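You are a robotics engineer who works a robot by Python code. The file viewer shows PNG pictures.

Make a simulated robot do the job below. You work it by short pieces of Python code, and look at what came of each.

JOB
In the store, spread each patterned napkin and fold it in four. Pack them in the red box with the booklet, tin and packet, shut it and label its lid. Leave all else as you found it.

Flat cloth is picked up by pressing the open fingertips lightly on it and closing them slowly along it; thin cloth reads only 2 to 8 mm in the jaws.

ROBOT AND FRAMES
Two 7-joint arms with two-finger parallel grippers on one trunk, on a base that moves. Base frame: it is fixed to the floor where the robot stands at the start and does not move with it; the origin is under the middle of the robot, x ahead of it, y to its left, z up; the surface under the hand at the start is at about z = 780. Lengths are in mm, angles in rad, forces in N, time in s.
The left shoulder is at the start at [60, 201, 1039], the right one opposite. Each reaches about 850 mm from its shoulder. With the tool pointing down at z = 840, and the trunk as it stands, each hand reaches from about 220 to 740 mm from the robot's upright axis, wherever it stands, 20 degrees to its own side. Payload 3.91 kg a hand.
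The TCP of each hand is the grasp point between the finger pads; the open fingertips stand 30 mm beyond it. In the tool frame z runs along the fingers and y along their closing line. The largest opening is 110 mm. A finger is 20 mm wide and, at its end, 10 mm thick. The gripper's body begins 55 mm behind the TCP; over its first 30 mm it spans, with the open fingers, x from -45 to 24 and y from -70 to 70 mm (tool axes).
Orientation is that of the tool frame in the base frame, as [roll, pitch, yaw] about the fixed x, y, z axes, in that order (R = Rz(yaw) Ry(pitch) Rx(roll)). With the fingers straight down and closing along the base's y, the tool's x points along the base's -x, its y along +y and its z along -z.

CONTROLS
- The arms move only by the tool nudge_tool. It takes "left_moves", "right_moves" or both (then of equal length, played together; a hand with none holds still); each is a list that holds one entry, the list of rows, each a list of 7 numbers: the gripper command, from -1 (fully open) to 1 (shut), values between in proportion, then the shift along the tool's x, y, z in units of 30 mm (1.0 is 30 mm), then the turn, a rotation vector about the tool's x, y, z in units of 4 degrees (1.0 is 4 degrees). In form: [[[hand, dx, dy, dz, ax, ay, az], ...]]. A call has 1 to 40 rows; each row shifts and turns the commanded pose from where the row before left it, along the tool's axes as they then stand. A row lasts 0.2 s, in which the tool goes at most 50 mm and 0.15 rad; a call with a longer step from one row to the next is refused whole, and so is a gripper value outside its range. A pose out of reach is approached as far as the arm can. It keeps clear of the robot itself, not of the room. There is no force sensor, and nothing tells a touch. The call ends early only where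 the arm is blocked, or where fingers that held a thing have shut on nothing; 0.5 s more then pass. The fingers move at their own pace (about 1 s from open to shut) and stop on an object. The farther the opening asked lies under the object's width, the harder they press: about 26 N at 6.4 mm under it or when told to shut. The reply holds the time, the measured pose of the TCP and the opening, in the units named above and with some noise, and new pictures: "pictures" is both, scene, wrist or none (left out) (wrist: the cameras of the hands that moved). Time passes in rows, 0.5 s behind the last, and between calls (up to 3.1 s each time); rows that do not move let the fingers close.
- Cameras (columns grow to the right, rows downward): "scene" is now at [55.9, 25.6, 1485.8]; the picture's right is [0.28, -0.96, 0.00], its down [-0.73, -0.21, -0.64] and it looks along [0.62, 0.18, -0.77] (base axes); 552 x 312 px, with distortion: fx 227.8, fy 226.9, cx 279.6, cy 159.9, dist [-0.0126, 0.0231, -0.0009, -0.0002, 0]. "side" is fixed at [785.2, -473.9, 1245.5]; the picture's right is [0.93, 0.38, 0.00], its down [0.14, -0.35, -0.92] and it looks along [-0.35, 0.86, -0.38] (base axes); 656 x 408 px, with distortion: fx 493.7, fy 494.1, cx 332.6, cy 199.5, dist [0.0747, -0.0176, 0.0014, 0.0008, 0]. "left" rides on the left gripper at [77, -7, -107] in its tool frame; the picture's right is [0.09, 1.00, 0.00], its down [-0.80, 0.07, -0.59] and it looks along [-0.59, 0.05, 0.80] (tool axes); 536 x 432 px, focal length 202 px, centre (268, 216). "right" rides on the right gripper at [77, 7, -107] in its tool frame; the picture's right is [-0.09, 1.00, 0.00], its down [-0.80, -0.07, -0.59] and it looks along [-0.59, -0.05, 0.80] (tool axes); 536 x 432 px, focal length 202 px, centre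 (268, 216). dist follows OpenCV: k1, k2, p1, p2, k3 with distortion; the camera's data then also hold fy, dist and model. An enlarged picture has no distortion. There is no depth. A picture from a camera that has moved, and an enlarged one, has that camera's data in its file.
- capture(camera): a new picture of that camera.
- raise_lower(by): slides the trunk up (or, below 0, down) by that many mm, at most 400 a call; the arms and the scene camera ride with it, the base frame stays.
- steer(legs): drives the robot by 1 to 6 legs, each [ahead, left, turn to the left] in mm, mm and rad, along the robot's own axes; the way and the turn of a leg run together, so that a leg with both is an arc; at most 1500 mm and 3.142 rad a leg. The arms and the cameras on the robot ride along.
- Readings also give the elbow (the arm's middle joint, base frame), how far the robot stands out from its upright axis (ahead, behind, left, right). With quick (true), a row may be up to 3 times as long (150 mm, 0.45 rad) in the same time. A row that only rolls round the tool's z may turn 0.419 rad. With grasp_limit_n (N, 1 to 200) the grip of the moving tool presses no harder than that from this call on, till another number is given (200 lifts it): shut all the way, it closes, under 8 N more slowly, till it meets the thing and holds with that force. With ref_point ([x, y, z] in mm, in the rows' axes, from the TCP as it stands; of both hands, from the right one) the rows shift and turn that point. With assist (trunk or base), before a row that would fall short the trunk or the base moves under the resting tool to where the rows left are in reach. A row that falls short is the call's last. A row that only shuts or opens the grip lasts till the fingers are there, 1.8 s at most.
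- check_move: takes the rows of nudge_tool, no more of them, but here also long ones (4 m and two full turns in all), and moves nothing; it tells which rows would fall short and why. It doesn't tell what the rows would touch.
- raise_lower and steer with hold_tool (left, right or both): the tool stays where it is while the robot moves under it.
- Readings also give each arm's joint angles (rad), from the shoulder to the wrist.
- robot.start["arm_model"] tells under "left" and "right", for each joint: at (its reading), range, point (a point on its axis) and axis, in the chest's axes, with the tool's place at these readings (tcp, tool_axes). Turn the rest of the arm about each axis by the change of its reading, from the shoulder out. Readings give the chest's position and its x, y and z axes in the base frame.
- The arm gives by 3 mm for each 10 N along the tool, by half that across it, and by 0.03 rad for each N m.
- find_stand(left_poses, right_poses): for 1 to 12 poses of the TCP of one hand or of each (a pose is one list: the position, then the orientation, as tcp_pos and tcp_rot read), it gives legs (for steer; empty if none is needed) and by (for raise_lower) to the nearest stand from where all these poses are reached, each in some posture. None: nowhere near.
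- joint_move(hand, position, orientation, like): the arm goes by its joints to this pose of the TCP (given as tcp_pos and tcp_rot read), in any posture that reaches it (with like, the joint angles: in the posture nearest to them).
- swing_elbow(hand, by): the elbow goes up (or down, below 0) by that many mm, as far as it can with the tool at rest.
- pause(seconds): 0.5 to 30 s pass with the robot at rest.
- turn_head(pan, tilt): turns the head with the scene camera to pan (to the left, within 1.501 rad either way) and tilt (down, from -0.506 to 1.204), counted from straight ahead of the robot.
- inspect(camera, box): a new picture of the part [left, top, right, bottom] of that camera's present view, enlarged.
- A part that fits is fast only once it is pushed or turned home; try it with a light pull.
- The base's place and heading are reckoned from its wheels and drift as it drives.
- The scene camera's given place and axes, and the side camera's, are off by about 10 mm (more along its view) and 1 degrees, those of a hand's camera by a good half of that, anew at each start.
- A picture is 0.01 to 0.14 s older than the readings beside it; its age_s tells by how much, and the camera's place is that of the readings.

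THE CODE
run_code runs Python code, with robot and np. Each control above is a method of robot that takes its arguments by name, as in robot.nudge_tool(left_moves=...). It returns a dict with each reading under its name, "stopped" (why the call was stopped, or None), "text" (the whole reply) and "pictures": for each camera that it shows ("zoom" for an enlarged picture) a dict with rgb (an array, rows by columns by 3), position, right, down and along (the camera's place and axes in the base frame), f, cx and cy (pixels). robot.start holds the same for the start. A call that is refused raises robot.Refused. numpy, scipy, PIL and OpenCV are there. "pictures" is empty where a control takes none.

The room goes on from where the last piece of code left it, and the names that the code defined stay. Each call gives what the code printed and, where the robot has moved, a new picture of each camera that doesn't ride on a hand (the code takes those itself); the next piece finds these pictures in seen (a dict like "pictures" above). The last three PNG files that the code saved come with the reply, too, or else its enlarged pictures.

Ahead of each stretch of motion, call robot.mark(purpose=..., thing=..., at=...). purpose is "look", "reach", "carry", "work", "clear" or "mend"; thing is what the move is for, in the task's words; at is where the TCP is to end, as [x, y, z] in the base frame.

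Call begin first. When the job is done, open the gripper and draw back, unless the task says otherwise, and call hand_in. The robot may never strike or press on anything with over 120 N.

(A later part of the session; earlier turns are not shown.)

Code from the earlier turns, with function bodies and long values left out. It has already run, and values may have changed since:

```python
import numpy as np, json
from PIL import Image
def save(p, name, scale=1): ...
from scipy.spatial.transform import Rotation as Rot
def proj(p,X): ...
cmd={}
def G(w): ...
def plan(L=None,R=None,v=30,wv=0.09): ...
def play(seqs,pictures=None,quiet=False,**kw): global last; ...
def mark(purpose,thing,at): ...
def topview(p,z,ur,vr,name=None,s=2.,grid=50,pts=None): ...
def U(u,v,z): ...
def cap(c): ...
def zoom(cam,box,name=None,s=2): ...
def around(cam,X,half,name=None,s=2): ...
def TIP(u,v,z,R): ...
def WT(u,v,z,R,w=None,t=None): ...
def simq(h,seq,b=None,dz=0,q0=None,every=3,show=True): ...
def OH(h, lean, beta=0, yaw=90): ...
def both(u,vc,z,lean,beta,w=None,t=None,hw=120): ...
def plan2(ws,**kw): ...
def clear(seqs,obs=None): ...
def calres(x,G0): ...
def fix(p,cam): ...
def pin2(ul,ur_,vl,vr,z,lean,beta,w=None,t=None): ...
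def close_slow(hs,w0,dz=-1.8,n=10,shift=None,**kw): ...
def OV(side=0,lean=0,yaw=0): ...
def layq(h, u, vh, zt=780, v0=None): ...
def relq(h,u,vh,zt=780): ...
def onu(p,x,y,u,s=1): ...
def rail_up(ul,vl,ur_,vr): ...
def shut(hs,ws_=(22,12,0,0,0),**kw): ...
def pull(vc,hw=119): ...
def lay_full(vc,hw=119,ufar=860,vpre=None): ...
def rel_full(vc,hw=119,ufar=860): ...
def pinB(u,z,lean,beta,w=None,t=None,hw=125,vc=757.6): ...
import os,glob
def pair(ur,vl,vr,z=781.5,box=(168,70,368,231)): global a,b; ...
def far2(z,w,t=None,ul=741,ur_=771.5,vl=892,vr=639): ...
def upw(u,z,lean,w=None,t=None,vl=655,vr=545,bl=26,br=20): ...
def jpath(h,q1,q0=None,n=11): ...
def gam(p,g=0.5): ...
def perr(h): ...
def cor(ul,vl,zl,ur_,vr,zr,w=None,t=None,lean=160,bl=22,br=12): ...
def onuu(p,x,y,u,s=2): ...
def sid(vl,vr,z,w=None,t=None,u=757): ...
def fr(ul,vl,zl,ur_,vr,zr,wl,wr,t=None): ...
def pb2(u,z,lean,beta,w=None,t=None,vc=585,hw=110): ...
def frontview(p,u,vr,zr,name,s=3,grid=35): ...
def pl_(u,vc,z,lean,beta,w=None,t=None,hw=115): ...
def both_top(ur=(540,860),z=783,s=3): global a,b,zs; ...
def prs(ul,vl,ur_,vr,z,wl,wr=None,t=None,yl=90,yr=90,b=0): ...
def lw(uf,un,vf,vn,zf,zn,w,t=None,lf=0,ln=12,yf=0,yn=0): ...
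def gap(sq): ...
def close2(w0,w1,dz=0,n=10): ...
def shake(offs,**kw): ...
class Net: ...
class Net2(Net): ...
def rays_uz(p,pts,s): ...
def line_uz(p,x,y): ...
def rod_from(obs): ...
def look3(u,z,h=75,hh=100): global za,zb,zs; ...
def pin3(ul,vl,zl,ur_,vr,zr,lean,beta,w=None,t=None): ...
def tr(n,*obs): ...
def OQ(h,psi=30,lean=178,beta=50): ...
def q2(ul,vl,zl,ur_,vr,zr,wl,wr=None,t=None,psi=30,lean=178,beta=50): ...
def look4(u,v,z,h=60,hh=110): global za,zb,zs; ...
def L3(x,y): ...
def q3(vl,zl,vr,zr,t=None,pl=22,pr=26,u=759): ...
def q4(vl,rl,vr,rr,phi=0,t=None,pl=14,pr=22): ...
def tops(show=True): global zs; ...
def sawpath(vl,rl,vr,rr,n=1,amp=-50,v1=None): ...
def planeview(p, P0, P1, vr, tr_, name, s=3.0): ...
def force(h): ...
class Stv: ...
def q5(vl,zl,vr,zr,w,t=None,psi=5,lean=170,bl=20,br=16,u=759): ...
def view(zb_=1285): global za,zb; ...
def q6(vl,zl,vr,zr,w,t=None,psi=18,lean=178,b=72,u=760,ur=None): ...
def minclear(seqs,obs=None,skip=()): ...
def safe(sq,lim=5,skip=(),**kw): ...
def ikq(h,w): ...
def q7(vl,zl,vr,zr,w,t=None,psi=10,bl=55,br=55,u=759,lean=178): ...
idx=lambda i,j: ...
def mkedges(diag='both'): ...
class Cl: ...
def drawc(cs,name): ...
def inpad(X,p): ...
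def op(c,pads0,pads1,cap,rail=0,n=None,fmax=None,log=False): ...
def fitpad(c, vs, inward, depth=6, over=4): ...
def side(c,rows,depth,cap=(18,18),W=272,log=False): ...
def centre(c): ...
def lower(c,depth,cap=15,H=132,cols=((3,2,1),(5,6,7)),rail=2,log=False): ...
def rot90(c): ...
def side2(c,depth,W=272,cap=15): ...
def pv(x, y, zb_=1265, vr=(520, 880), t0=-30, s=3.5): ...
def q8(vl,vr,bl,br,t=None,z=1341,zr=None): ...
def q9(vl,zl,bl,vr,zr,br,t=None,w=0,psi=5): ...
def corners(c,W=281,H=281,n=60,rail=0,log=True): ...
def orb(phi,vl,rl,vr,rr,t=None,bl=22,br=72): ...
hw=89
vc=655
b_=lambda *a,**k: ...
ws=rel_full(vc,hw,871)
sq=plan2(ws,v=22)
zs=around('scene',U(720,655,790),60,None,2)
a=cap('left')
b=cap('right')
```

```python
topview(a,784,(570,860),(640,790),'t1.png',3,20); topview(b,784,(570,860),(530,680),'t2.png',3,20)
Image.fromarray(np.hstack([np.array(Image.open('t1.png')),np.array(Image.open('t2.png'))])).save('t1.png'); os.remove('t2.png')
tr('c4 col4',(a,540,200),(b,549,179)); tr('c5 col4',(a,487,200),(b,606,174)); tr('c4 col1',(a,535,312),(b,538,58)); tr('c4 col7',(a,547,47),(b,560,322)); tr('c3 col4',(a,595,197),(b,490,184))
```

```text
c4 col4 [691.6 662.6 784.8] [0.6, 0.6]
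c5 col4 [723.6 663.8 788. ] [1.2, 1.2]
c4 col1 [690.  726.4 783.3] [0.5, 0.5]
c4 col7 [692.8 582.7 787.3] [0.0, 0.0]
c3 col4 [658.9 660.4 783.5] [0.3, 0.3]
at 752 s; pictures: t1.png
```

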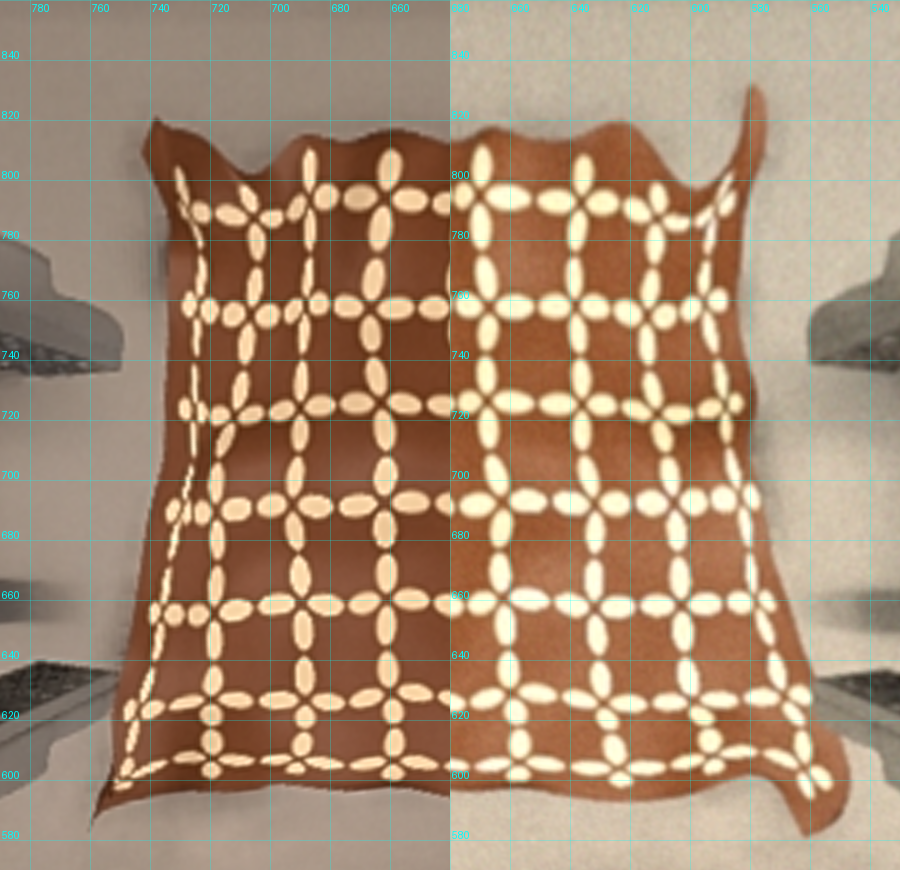

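```python
ws=[pin2(695,696,732,582,825,4,25,64),pin2(701,702,717,597,795,0,22,64),pin2(701,702,717,597,785.7,0,22,64,t=2)]
sq=plan2(ws,v=22); print(gap(sq).min()); clear(sq)
mark('reach','brown patterned napkin',sq['left'][-1][0])
assert gap(sq).min()>=10
safe(sq)
a=cap('left'); b=cap('right'); za=zoom('left',[175,70,365,260],'z1.png',2); zb=zoom('right',[175,70,365,260],'z2.png',2)
```

```text
24.0
  left clearance {}
  right clearance {}
7 rows: every row is in reach
min clearance 66 ('right', 'wingL', 3)
rows 7 t 753.9
left uvz [701.4 729.1 813. ] err [ 0.4  0.8 -0.5] rot err 0.2 w 65.0 elbow [ 492.  949. 1188.] q [0.436, 1.262, 0.534, 1.3, -0.712, 0.77, 1.871]
right uvz [700.6 586.2 813.3] err [-1.4  0.4 -0.2] rot err 0.2 w 64.7 elbow [ 514.  434. 1246.] q [-0.258, 1.321, -0.197, 1.222, 0.386, 0.632, 1.463]
at 754 s; pictures: scene, side, z1.png, z2.png
```

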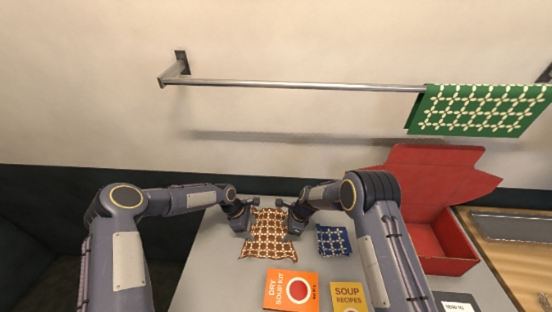

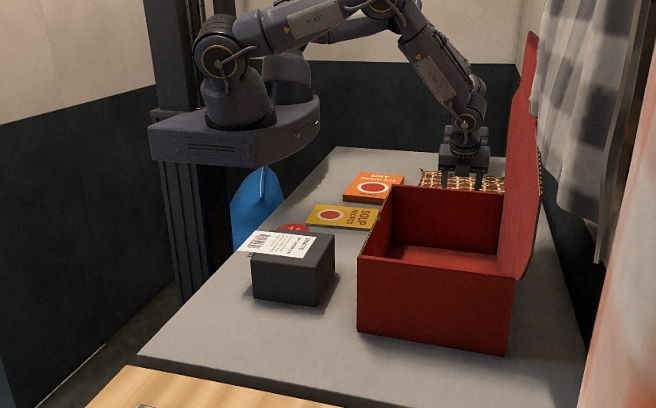

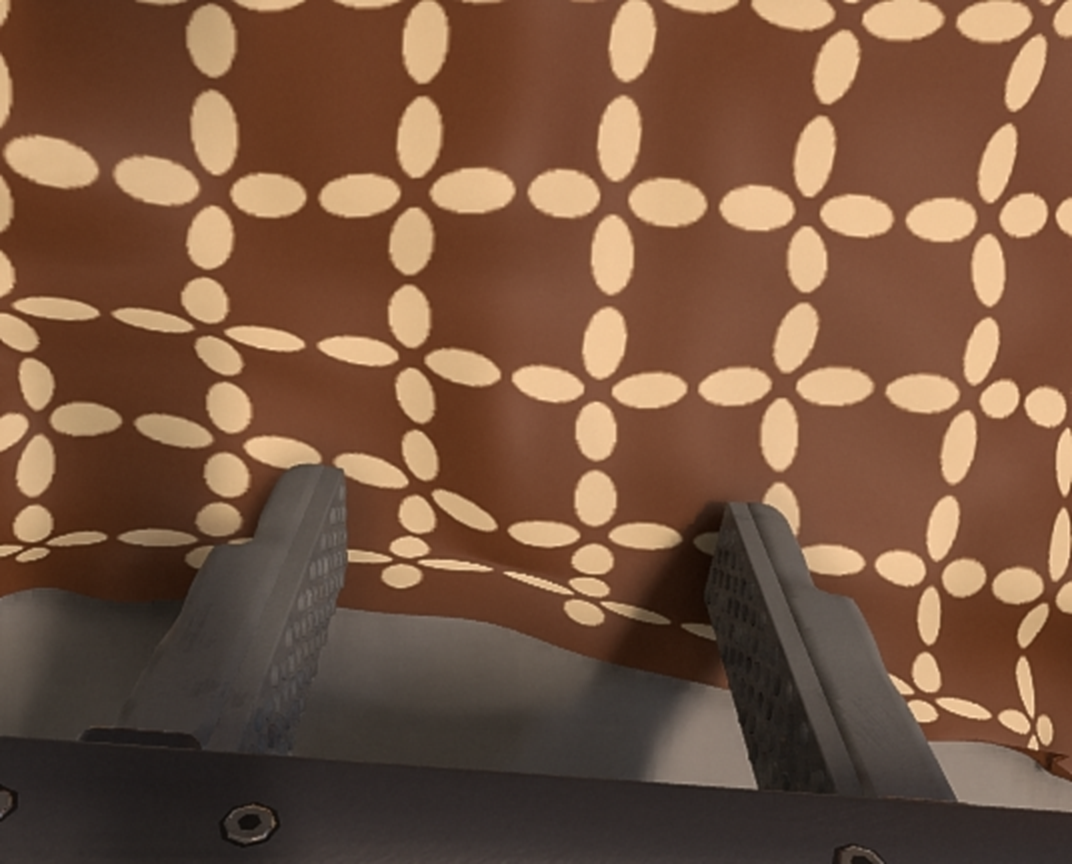

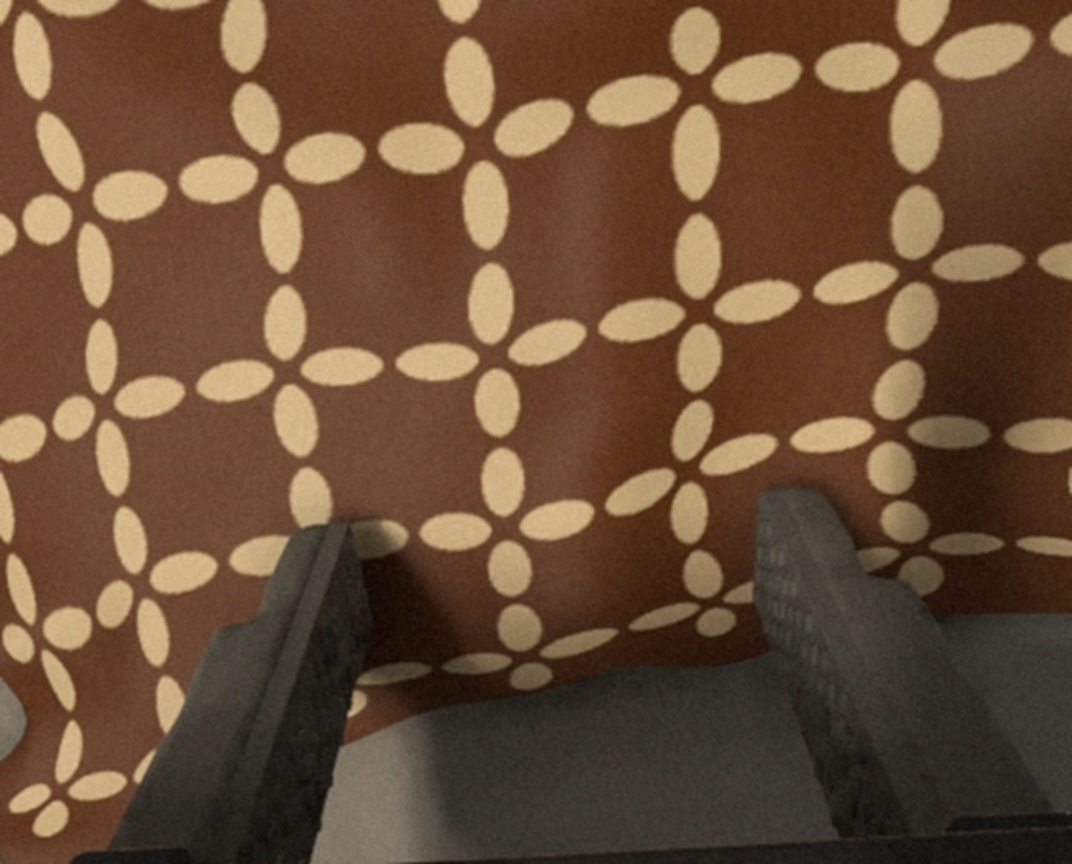

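```python
mark('work','brown patterned napkin',cmd['left'][0])
seqs={}
for h in ('left','right'):
    p,R=cmd[h]; seqs[h]=[(p+[0,0,-2.0+(0.03 if i%2 else 0)],R,G(w)) for i,w in enumerate([64,64,58.5,53,47.5,42])]
play(seqs)
za=zoom('left',[175,70,365,260],'z1.png',2); zb=zoom('right',[175,70,365,260],'z2.png',2)
```

```text
rows 6 t 765.6
left uvz [701.2 728.9 812.3] err [0.2 0.7 0.8] rot err 0.2 w 41.4 elbow [ 493.  949. 1188.] q [0.436, 1.264, 0.531, 1.299, -0.709, 0.768, 1.869]
right uvz [700.8 585.8 812.9] err [-1.2  0.1  1.4] rot err 0.2 w 40.0 elbow [ 514.  433. 1245.] q [-0.255, 1.323, -0.195, 1.22, 0.386, 0.632, 1.459]
at 766 s; pictures: scene, side, z1.png, z2.png
```

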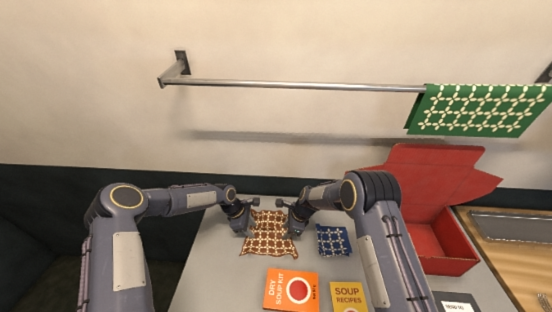

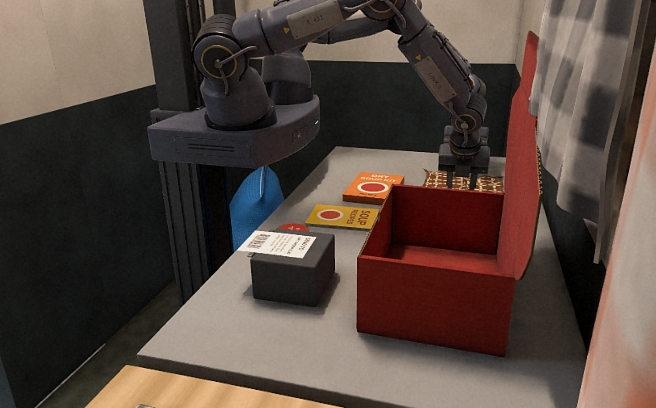

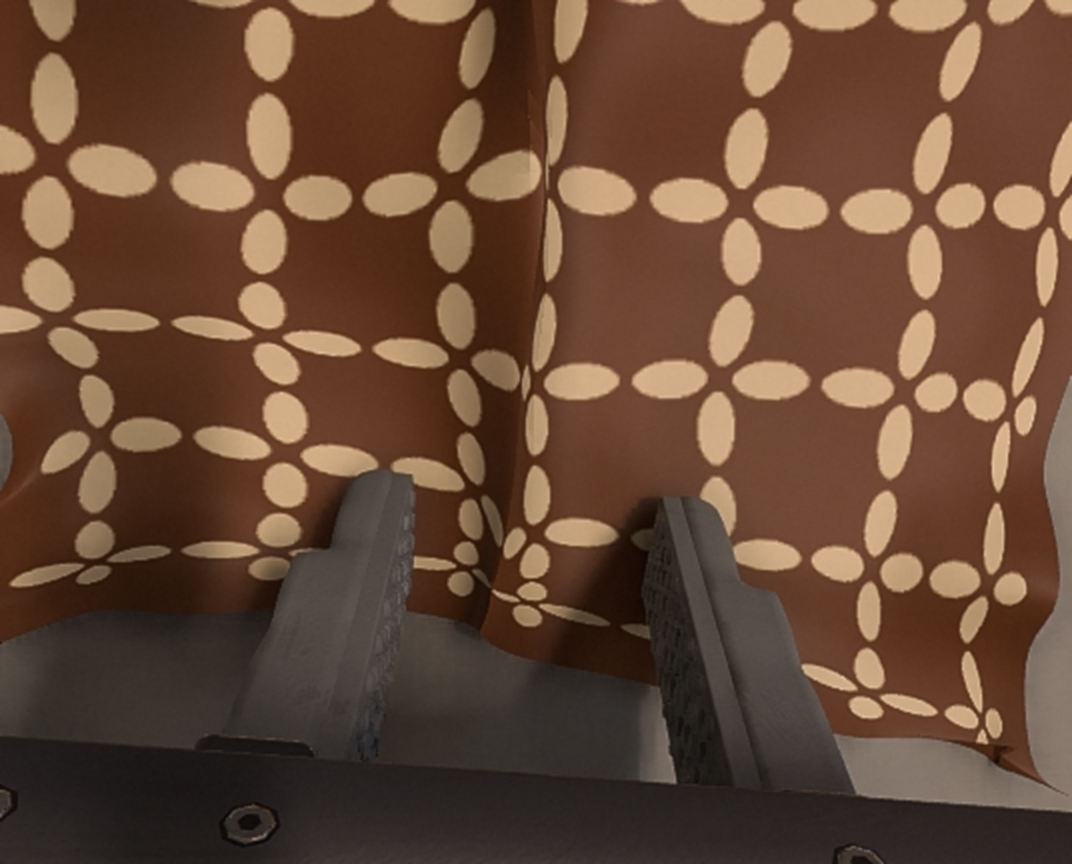

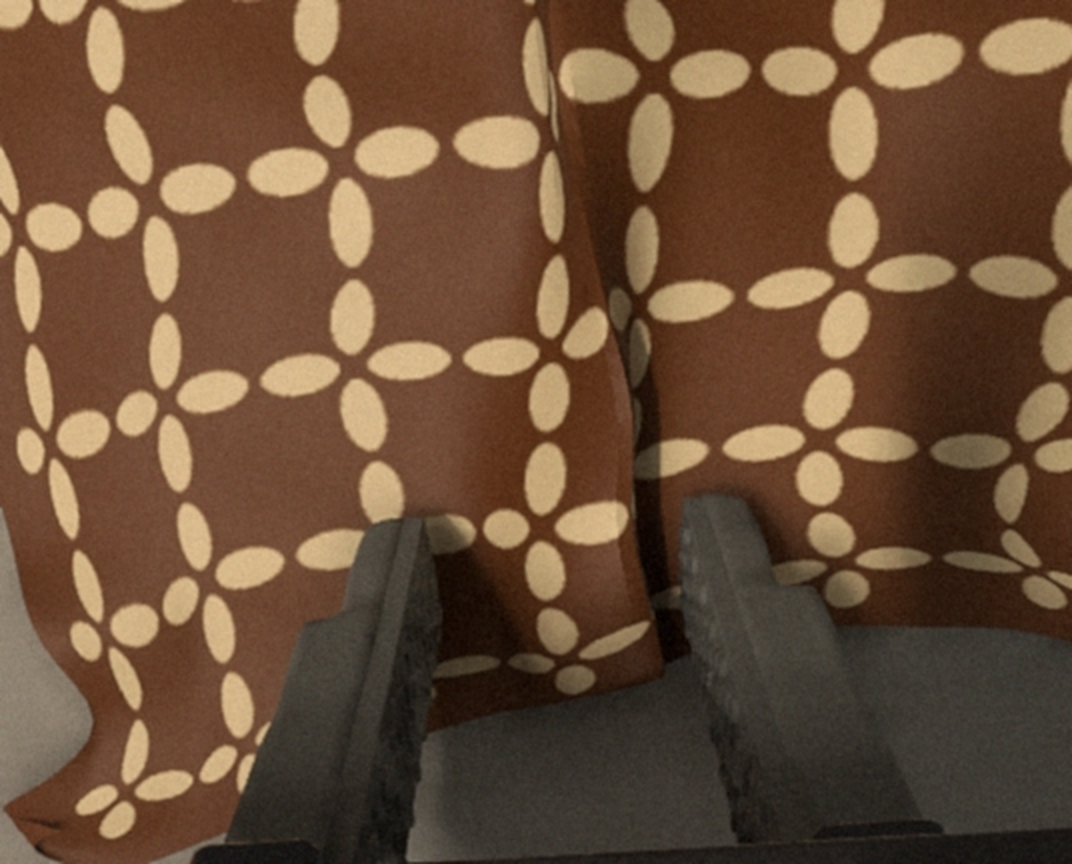

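```python
seqs={}
for h in ('left','right'):
    p,R=cmd[h]; seqs[h]=[(p+[0,0,dz],R,G(w)) for dz,w in [(0.2,30),(0.4,18),(0.7,0),(1.5,0)]]
play(seqs)
za=zoom('left',[175,70,365,260],'z1.png',2); zb=zoom('right',[175,70,365,260],'z2.png',2)
```

```text
rows 4 t 769.1
left uvz [701.2 729.  812.5] err [ 0.2  0.8 -0.5] rot err 0.3 w 2.0 elbow [ 493.  949. 1188.] q [0.435, 1.264, 0.531, 1.297, -0.707, 0.771, 1.869]
right uvz [700.4 586.3 813. ] err [-1.6  0.5 -0. ] rot err 0.3 w 2.0 elbow [ 514.  435. 1245.] q [-0.26, 1.323, -0.199, 1.218, 0.386, 0.637, 1.463]
at 769 s; pictures: scene, side, z1.png, z2.png
```

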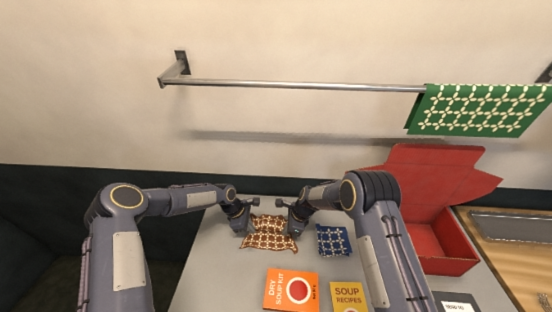

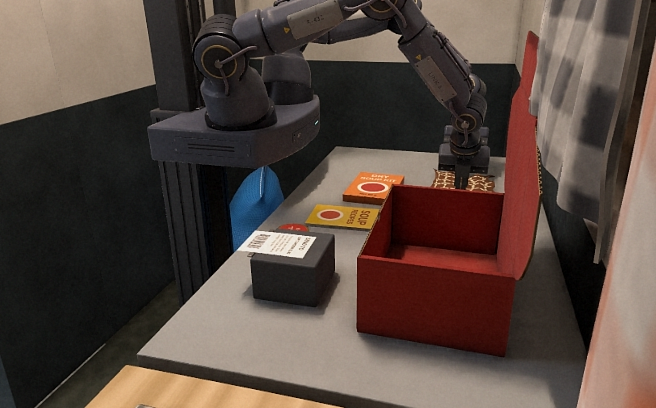

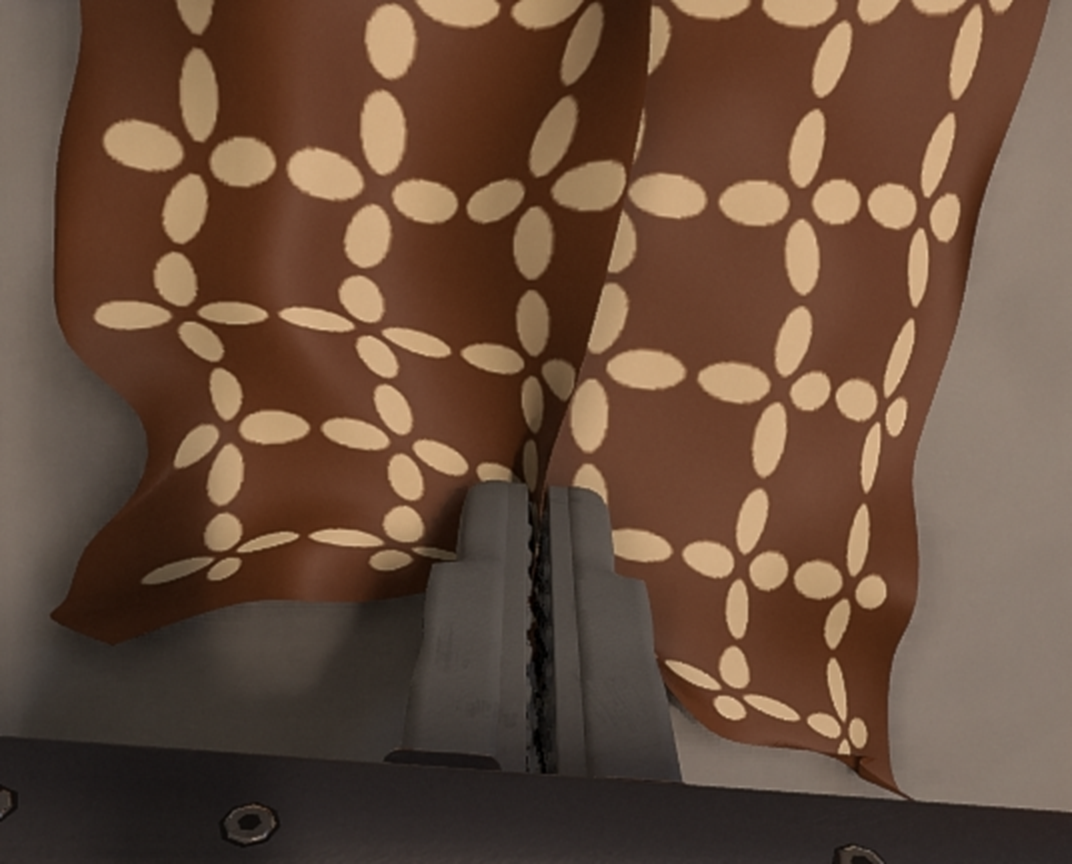

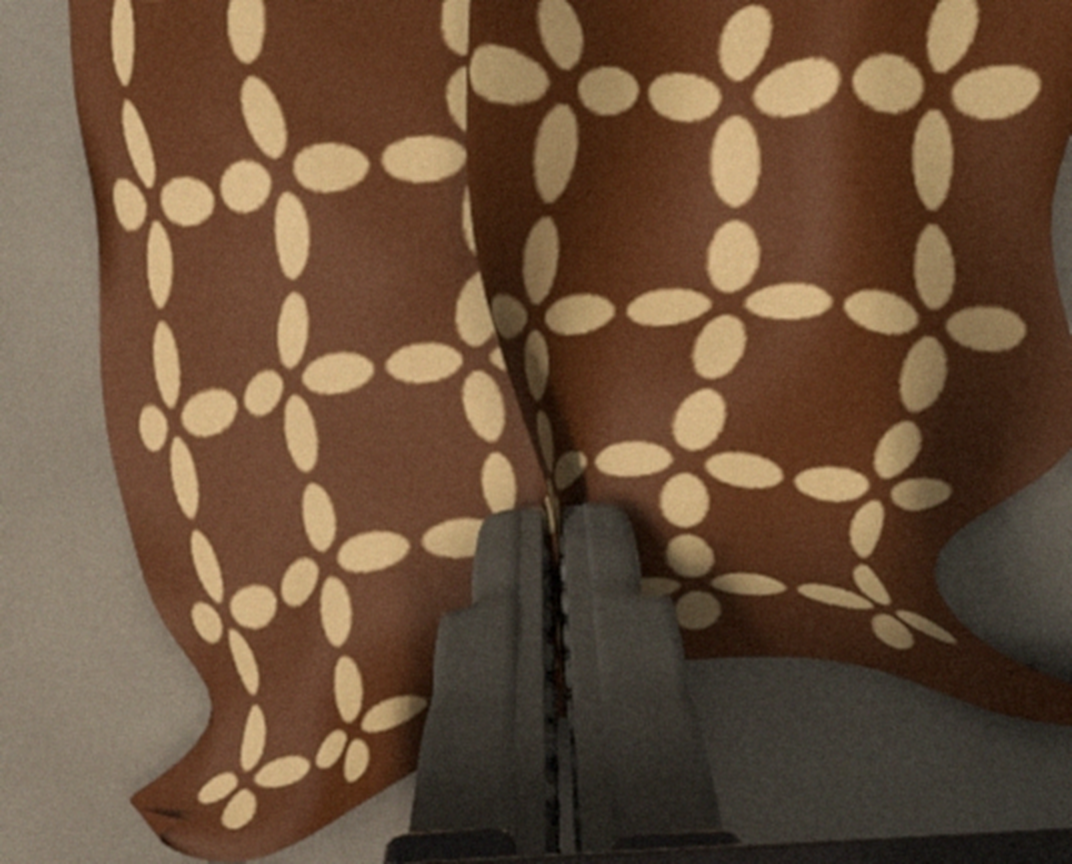

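```python
ws=[pin2(702,703,718,596,825,1,22,0),pin2(716,717,720,594,878,6,22),pin2(730,731,721,593,896,10,22,t=1.5)]
sq=plan2(ws,v=20); print(gap(sq).min())
mark('work','brown patterned napkin',sq['left'][-1][0])
safe(sq)
a=cap('left'); b=cap('right'); za=zoom('left',[155,40,385,270],'z1.png',2); zb=zoom('right',[155,40,385,270],'z2.png',2); zs=around('scene',U(730,655,850),40,'z3.png',2)
```

```text
25.0
7 rows: every row is in reach
min clearance 69 ('right', 'wingL', 0)
rows 7 t 770.9
left uvz [725.8 732.2 923.6] err [0.6 0.  0.2] rot err 0.6 w 2.0 elbow [ 464.  960. 1263.] q [0.428, 1.026, 0.613, 1.421, -0.716, 0.75, 1.918]
right uvz [725.4 581.7 924.1] err [-0.8 -0.   0.7] rot err 0.5 w 2.0 elbow [ 477.  424. 1325.] q [-0.347, 1.075, -0.229, 1.346, 0.361, 0.6, 1.468]
at 772 s; pictures: scene, side, z1.png, z2.png, z3.png
```

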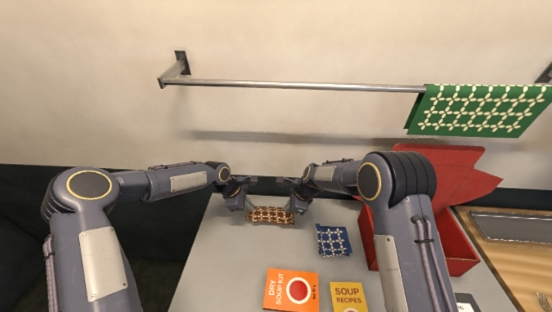

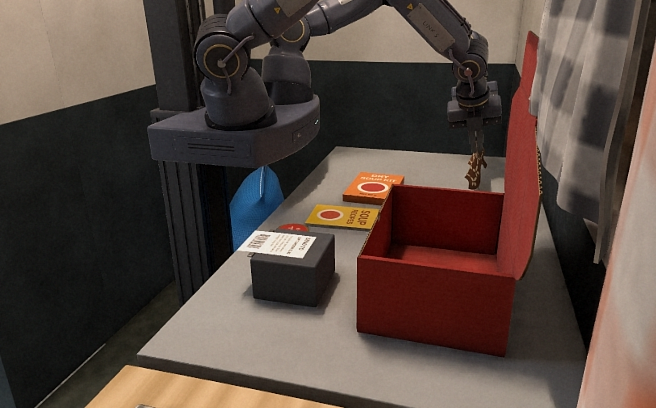

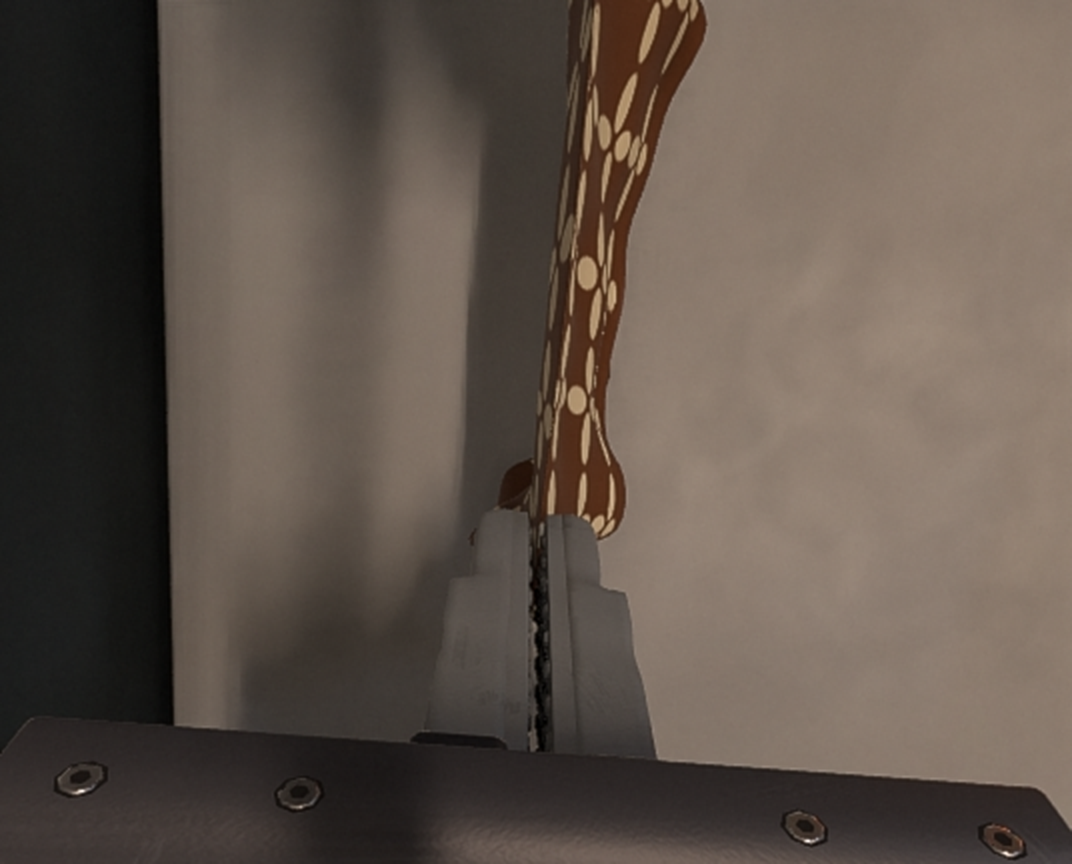

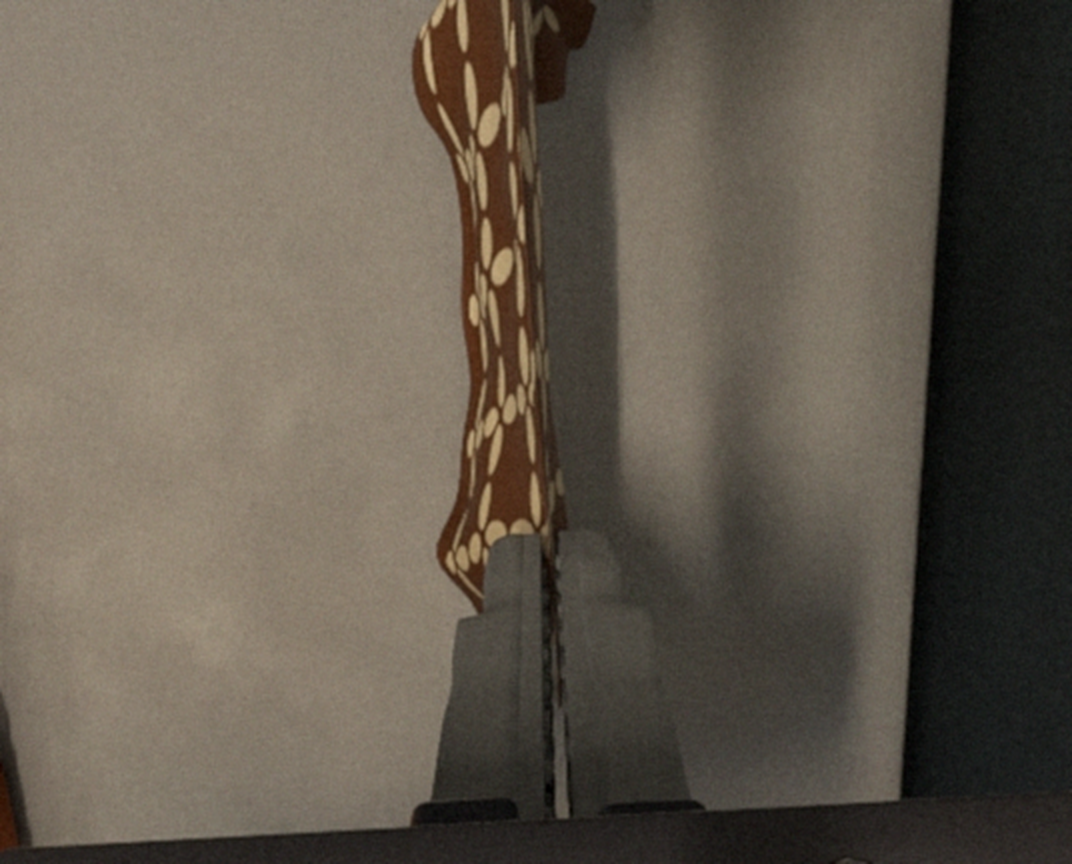

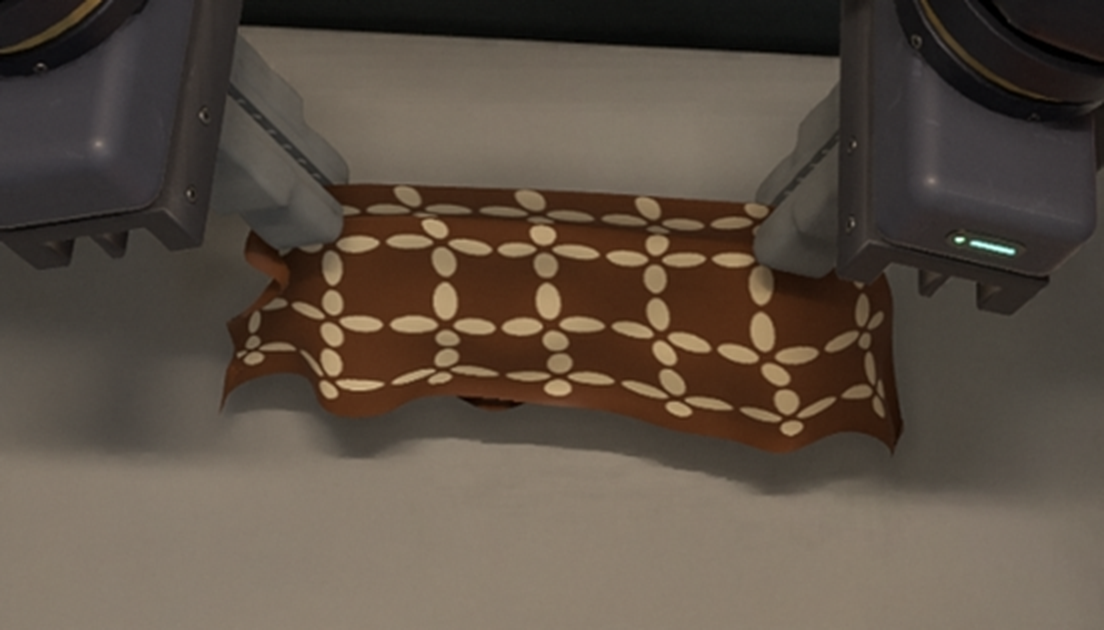

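```python
tr('hem flower c1 col4',(zs,557,380),(za,611,295),(zb,474,310))
tr('R bulge',(zs,785,452),(zb,438,552))
zq=around('side',U(730,655,850),45,'z1.png',2)
for z in (780,800,820,840): print(z,proj(zq,U(730,590,z))[0]*2)
```

```text
hem flower c1 col4 [722.7 656.9 833.6] [0.2, 0.4, 0.2]
R bulge [707.  593.5 827.4] [0.8, 0.8]
780 [614.5 953.2]
800 [626.9 840.1]
820 [639.4 725.4]
840 [652.1 609.3]
at 772 s; pictures: z1.png
```

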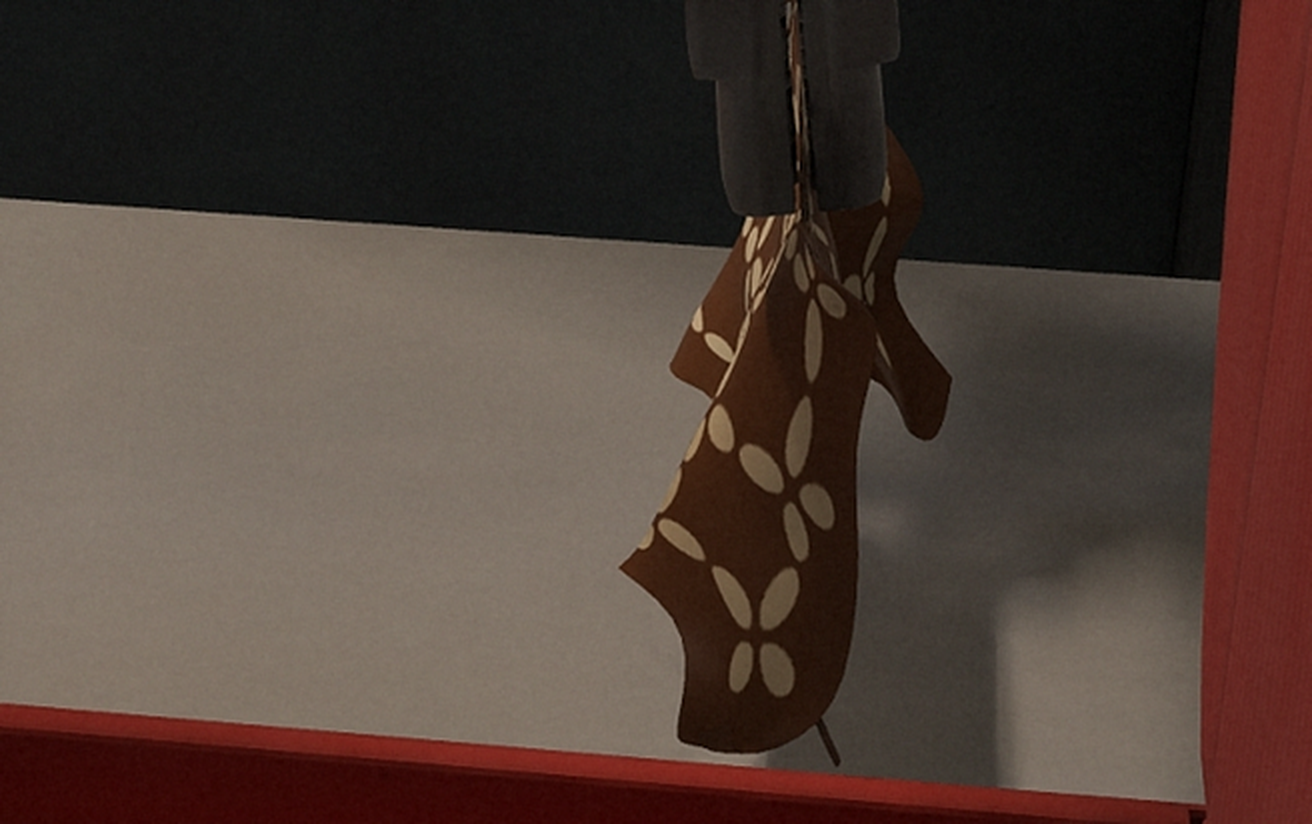

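```python
vl,vr=719,595
ws=[pin2(724,725,vl,vr,877,12,22,0),pin2(702,703,vl,vr,856,15,22),pin2(668,669,vl,vr,822,19,22),pin2(650,651,vl,vr,803,21,22),pin2(646,647,vl,vr,795,21,22,t=1.5),
    pin2(640,641,vl,vr,801,20,22,36,t=3),pin2(630,631,vl+14,vr-14,834,16,22,50,t=2),pin2(632,633,vl+26,vr-30,885,10,20,60)]
sq=plan2(ws,v=20); print(gap(sq).min()); clear(sq)
mark('work','brown patterned napkin',sq['left'][-1][0])
safe(sq)
a=cap('left'); b=cap('right'); topview(a,786,(580,780),(530,790),'t1.png',3,20); topview(b,786,(580,780),(530,790),'t2.png',3,20); zs=around('scene',U(680,655,790),40,'z3.png',2)
```

```text
28.0
  left clearance {}
  right clearance {'packet': (33, 7)}
16 rows: every row is in reach
min clearance 33 ('right', 'packet', 7)
rows 16 t 775.9
left uvz [627.9 755.8 913.3] err [0.8 0.5 0.5] rot err 0.4 w 59.6 elbow [ 416.  985. 1306.] q [0.538, 0.841, 0.557, 1.831, -0.813, 0.525, 2.051]
right uvz [627.2 555.  913.9] err [-0.9  0.2  1.1] rot err 0.2 w 60.2 elbow [ 446.  398. 1367.] q [-0.354, 0.902, -0.192, 1.787, 0.37, 0.321, 1.412]
at 776 s; pictures: scene, side, t1.png, t2.png, z3.png
```

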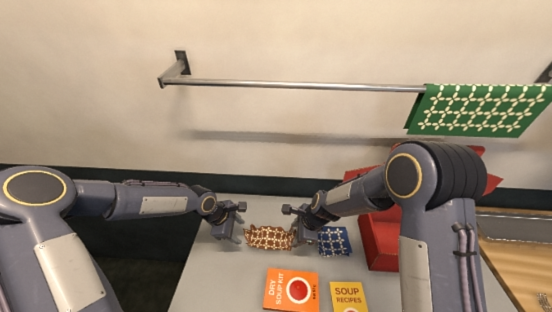

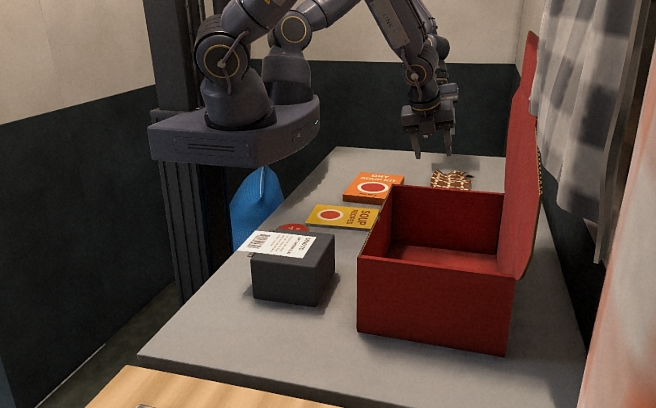

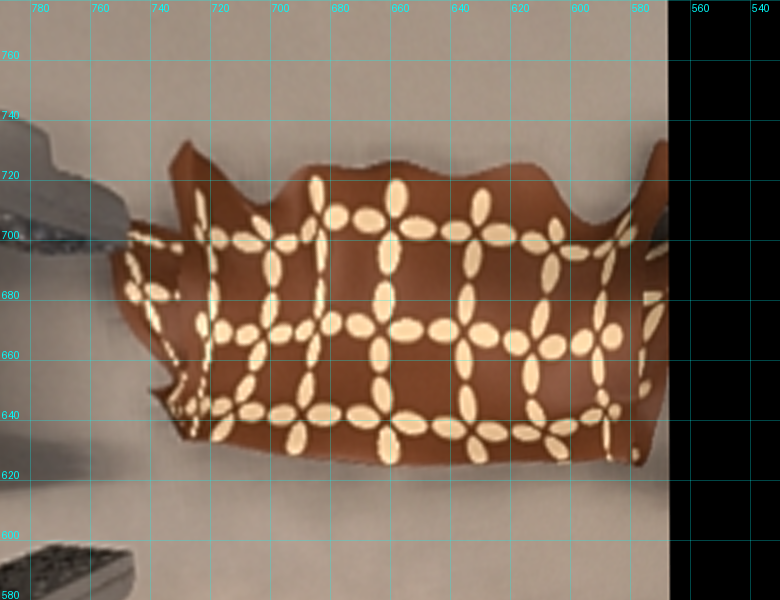

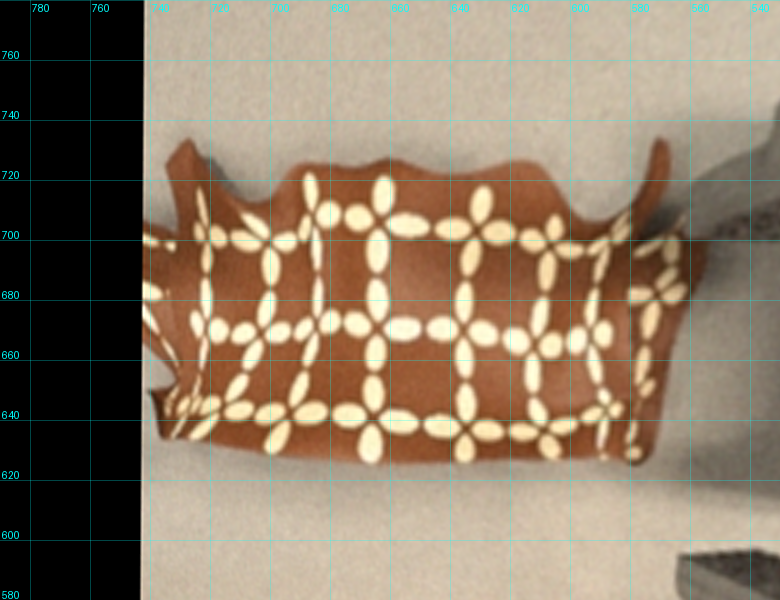

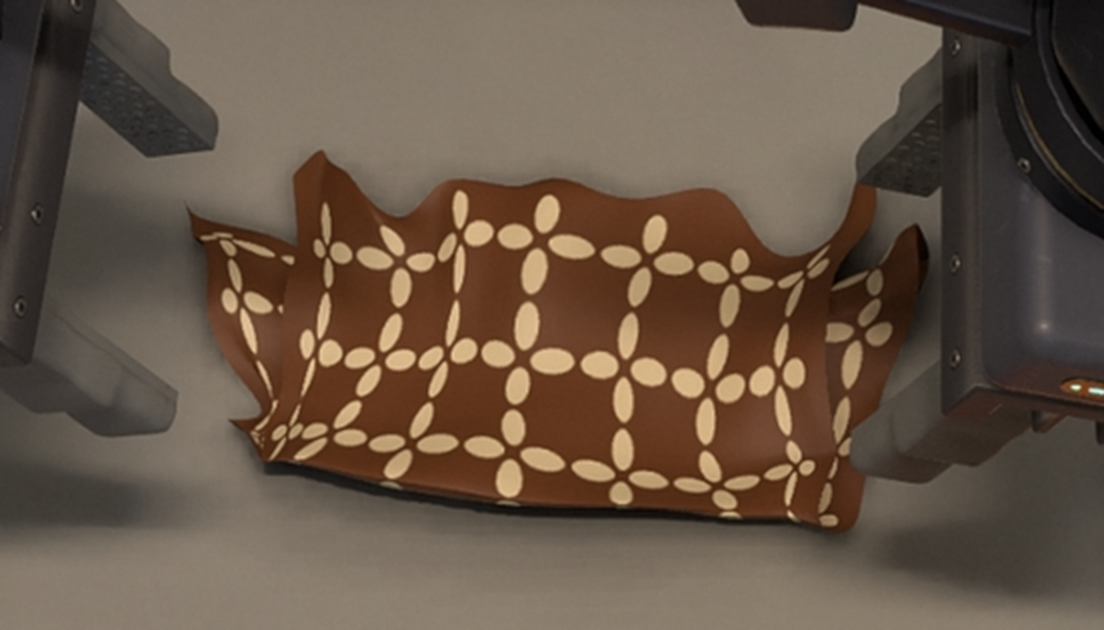

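```python
mark('reach','brown patterned napkin',TIP(676,658,783,OV(0)))
sq=plan(L=[WT(610,800,915,OH('left',14,24),50),WT(585,850,950,OH('left',22,28),40),WT(575,865,970,OH('left',26,30),36),WT(573,867,973,OH('left',27,30),34,t=2)],
        R=[WT(650,600,870,Rot.from_rotvec((OV(0)*OH('right',10,20).inv()).as_rotvec()*0.5)*OH('right',10,20),62),WT(674,652,830,OV(0),64),WT(676,658,795,OV(0),64),WT(676,658,782.5,OV(0),64,t=2)],v=24,wv=0.125)
print(gap(sq).min()); clear(sq); simq('right',sq['right'],every=5); assert gap(sq).min()>15
safe(sq)
zb=zoom('right',[155,60,385,280],'z2.png',2)
```

```text
74.0
  left clearance {}
  right clearance {}
  right 0 [-0.3, 0.91, -0.13, 1.77, 0.21, 0.32, 1.52] err 0 margin 0.89 elbow [ 453.  388. 1361.]
  right 5 [-0.24, 1.02, 0.07, 1.55, -0.31, 0.59, 1.45] err 0 margin 1.04 elbow [ 479.  386. 1327.]
  right 10 [-0.33, 1.19, 0.11, 1.29, -0.47, 0.83, 1.03] err 0 margin 0.87 elbow [ 496.  436. 1291.]
  right 15 [-0.39, 1.4, 0.1, 1.08, -0.55, 0.89, 0.8] err 0 margin 0.66 elbow [ 507.  482. 1237.]
  right 18 [-0.38, 1.45, 0.1, 1.04, -0.56, 0.87, 0.8] err 0 margin 0.61 elbow [ 511.  486. 1219.]
19 rows: every row is in reach
min clearance 87 ('right', 'table', 18)
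rows 19 t 780.1
left uvz [562.4 882.4 997.4] err [1.2 0.4 1.3] rot err 0.3 w 35.8 elbow [ 225. 1077. 1310.] q [1.456, 0.689, 1.178, 2.035, -0.515, 0.555, 1.309]
right uvz [674.3 658.3 812.3] err [-1.7  0.3 -0.2] rot err 0.2 w 63.0 elbow [ 491.  522. 1234.] q [-0.504, 1.445, -0.145, 1.063, -0.23, 0.81, 0.644]
at 780 s; pictures: scene, side, z2.png
```

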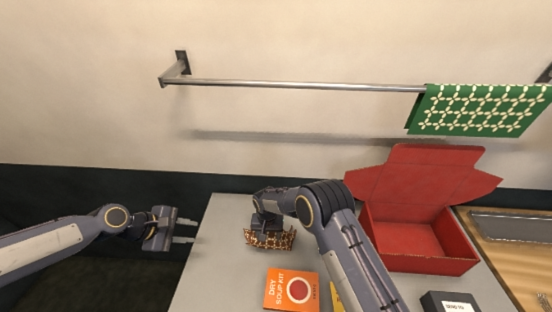

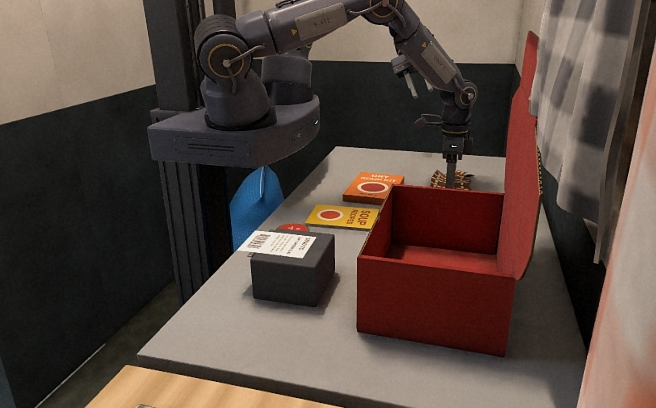

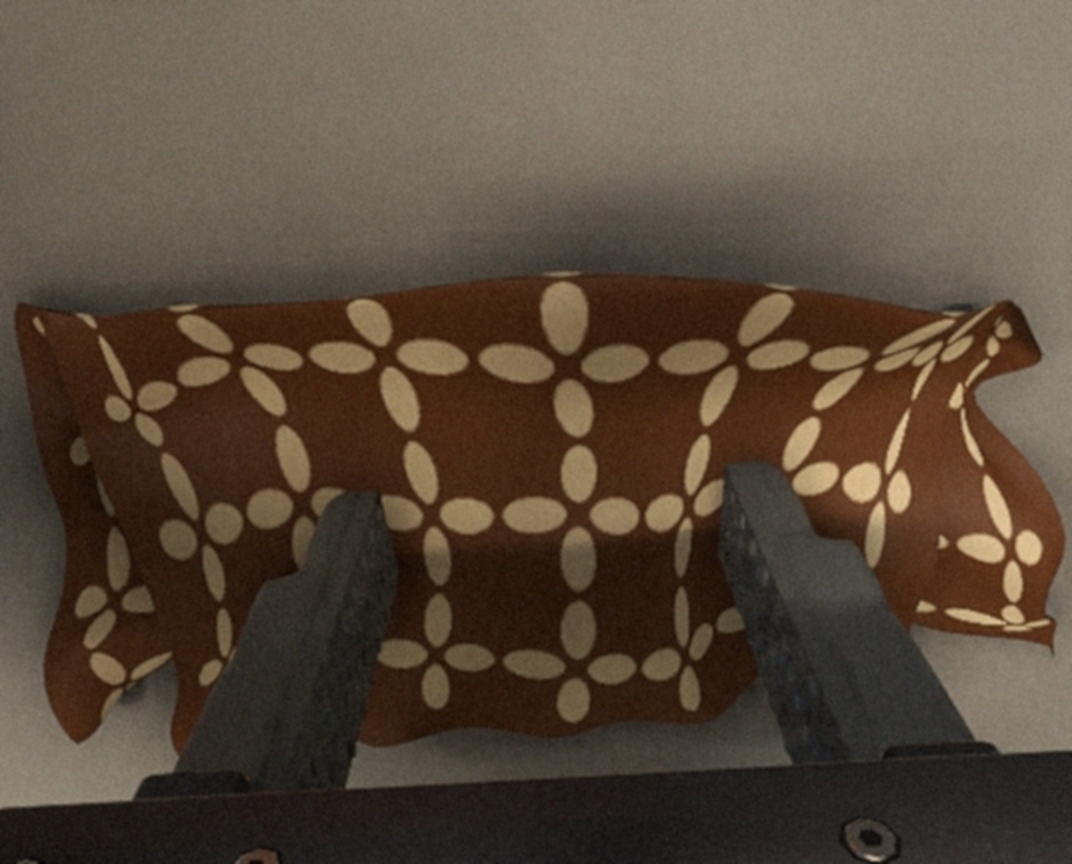

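```python
def pinch(hs,w0,dz,steps=(0.85,0.68,0.5,0.33,0.17)):
    seqs={}
    for h in hs:
        p,R=cmd[h]; ws_=[w0]+[w0*s for s in steps]+[0,0]; zz=[0,0,0.1,0.2,0.3,0.5,0.8,1.5]
        seqs[h]=[(p+[0,0,dz+z],R,G(w)) for w,z in zip(ws_,zz)]
    return play(seqs)
mark('work','brown patterned napkin',cmd['right'][0])
pinch(['right'],64,-3.0)
zb=zoom('right',[155,60,385,280],'z2.png',2); zq=around('side',U(676,658,820),40,'z1.png',2)
```

```text
rows 8 t 792.4
right uvz [675.2 658.6 811.9] err [-0.8  0.6  0.9] rot err 0.2 w 2.5 elbow [ 492.  522. 1232.] q [-0.503, 1.449, -0.145, 1.054, -0.229, 0.815, 0.641]
at 792 s; pictures: scene, side, z2.png, z1.png
```

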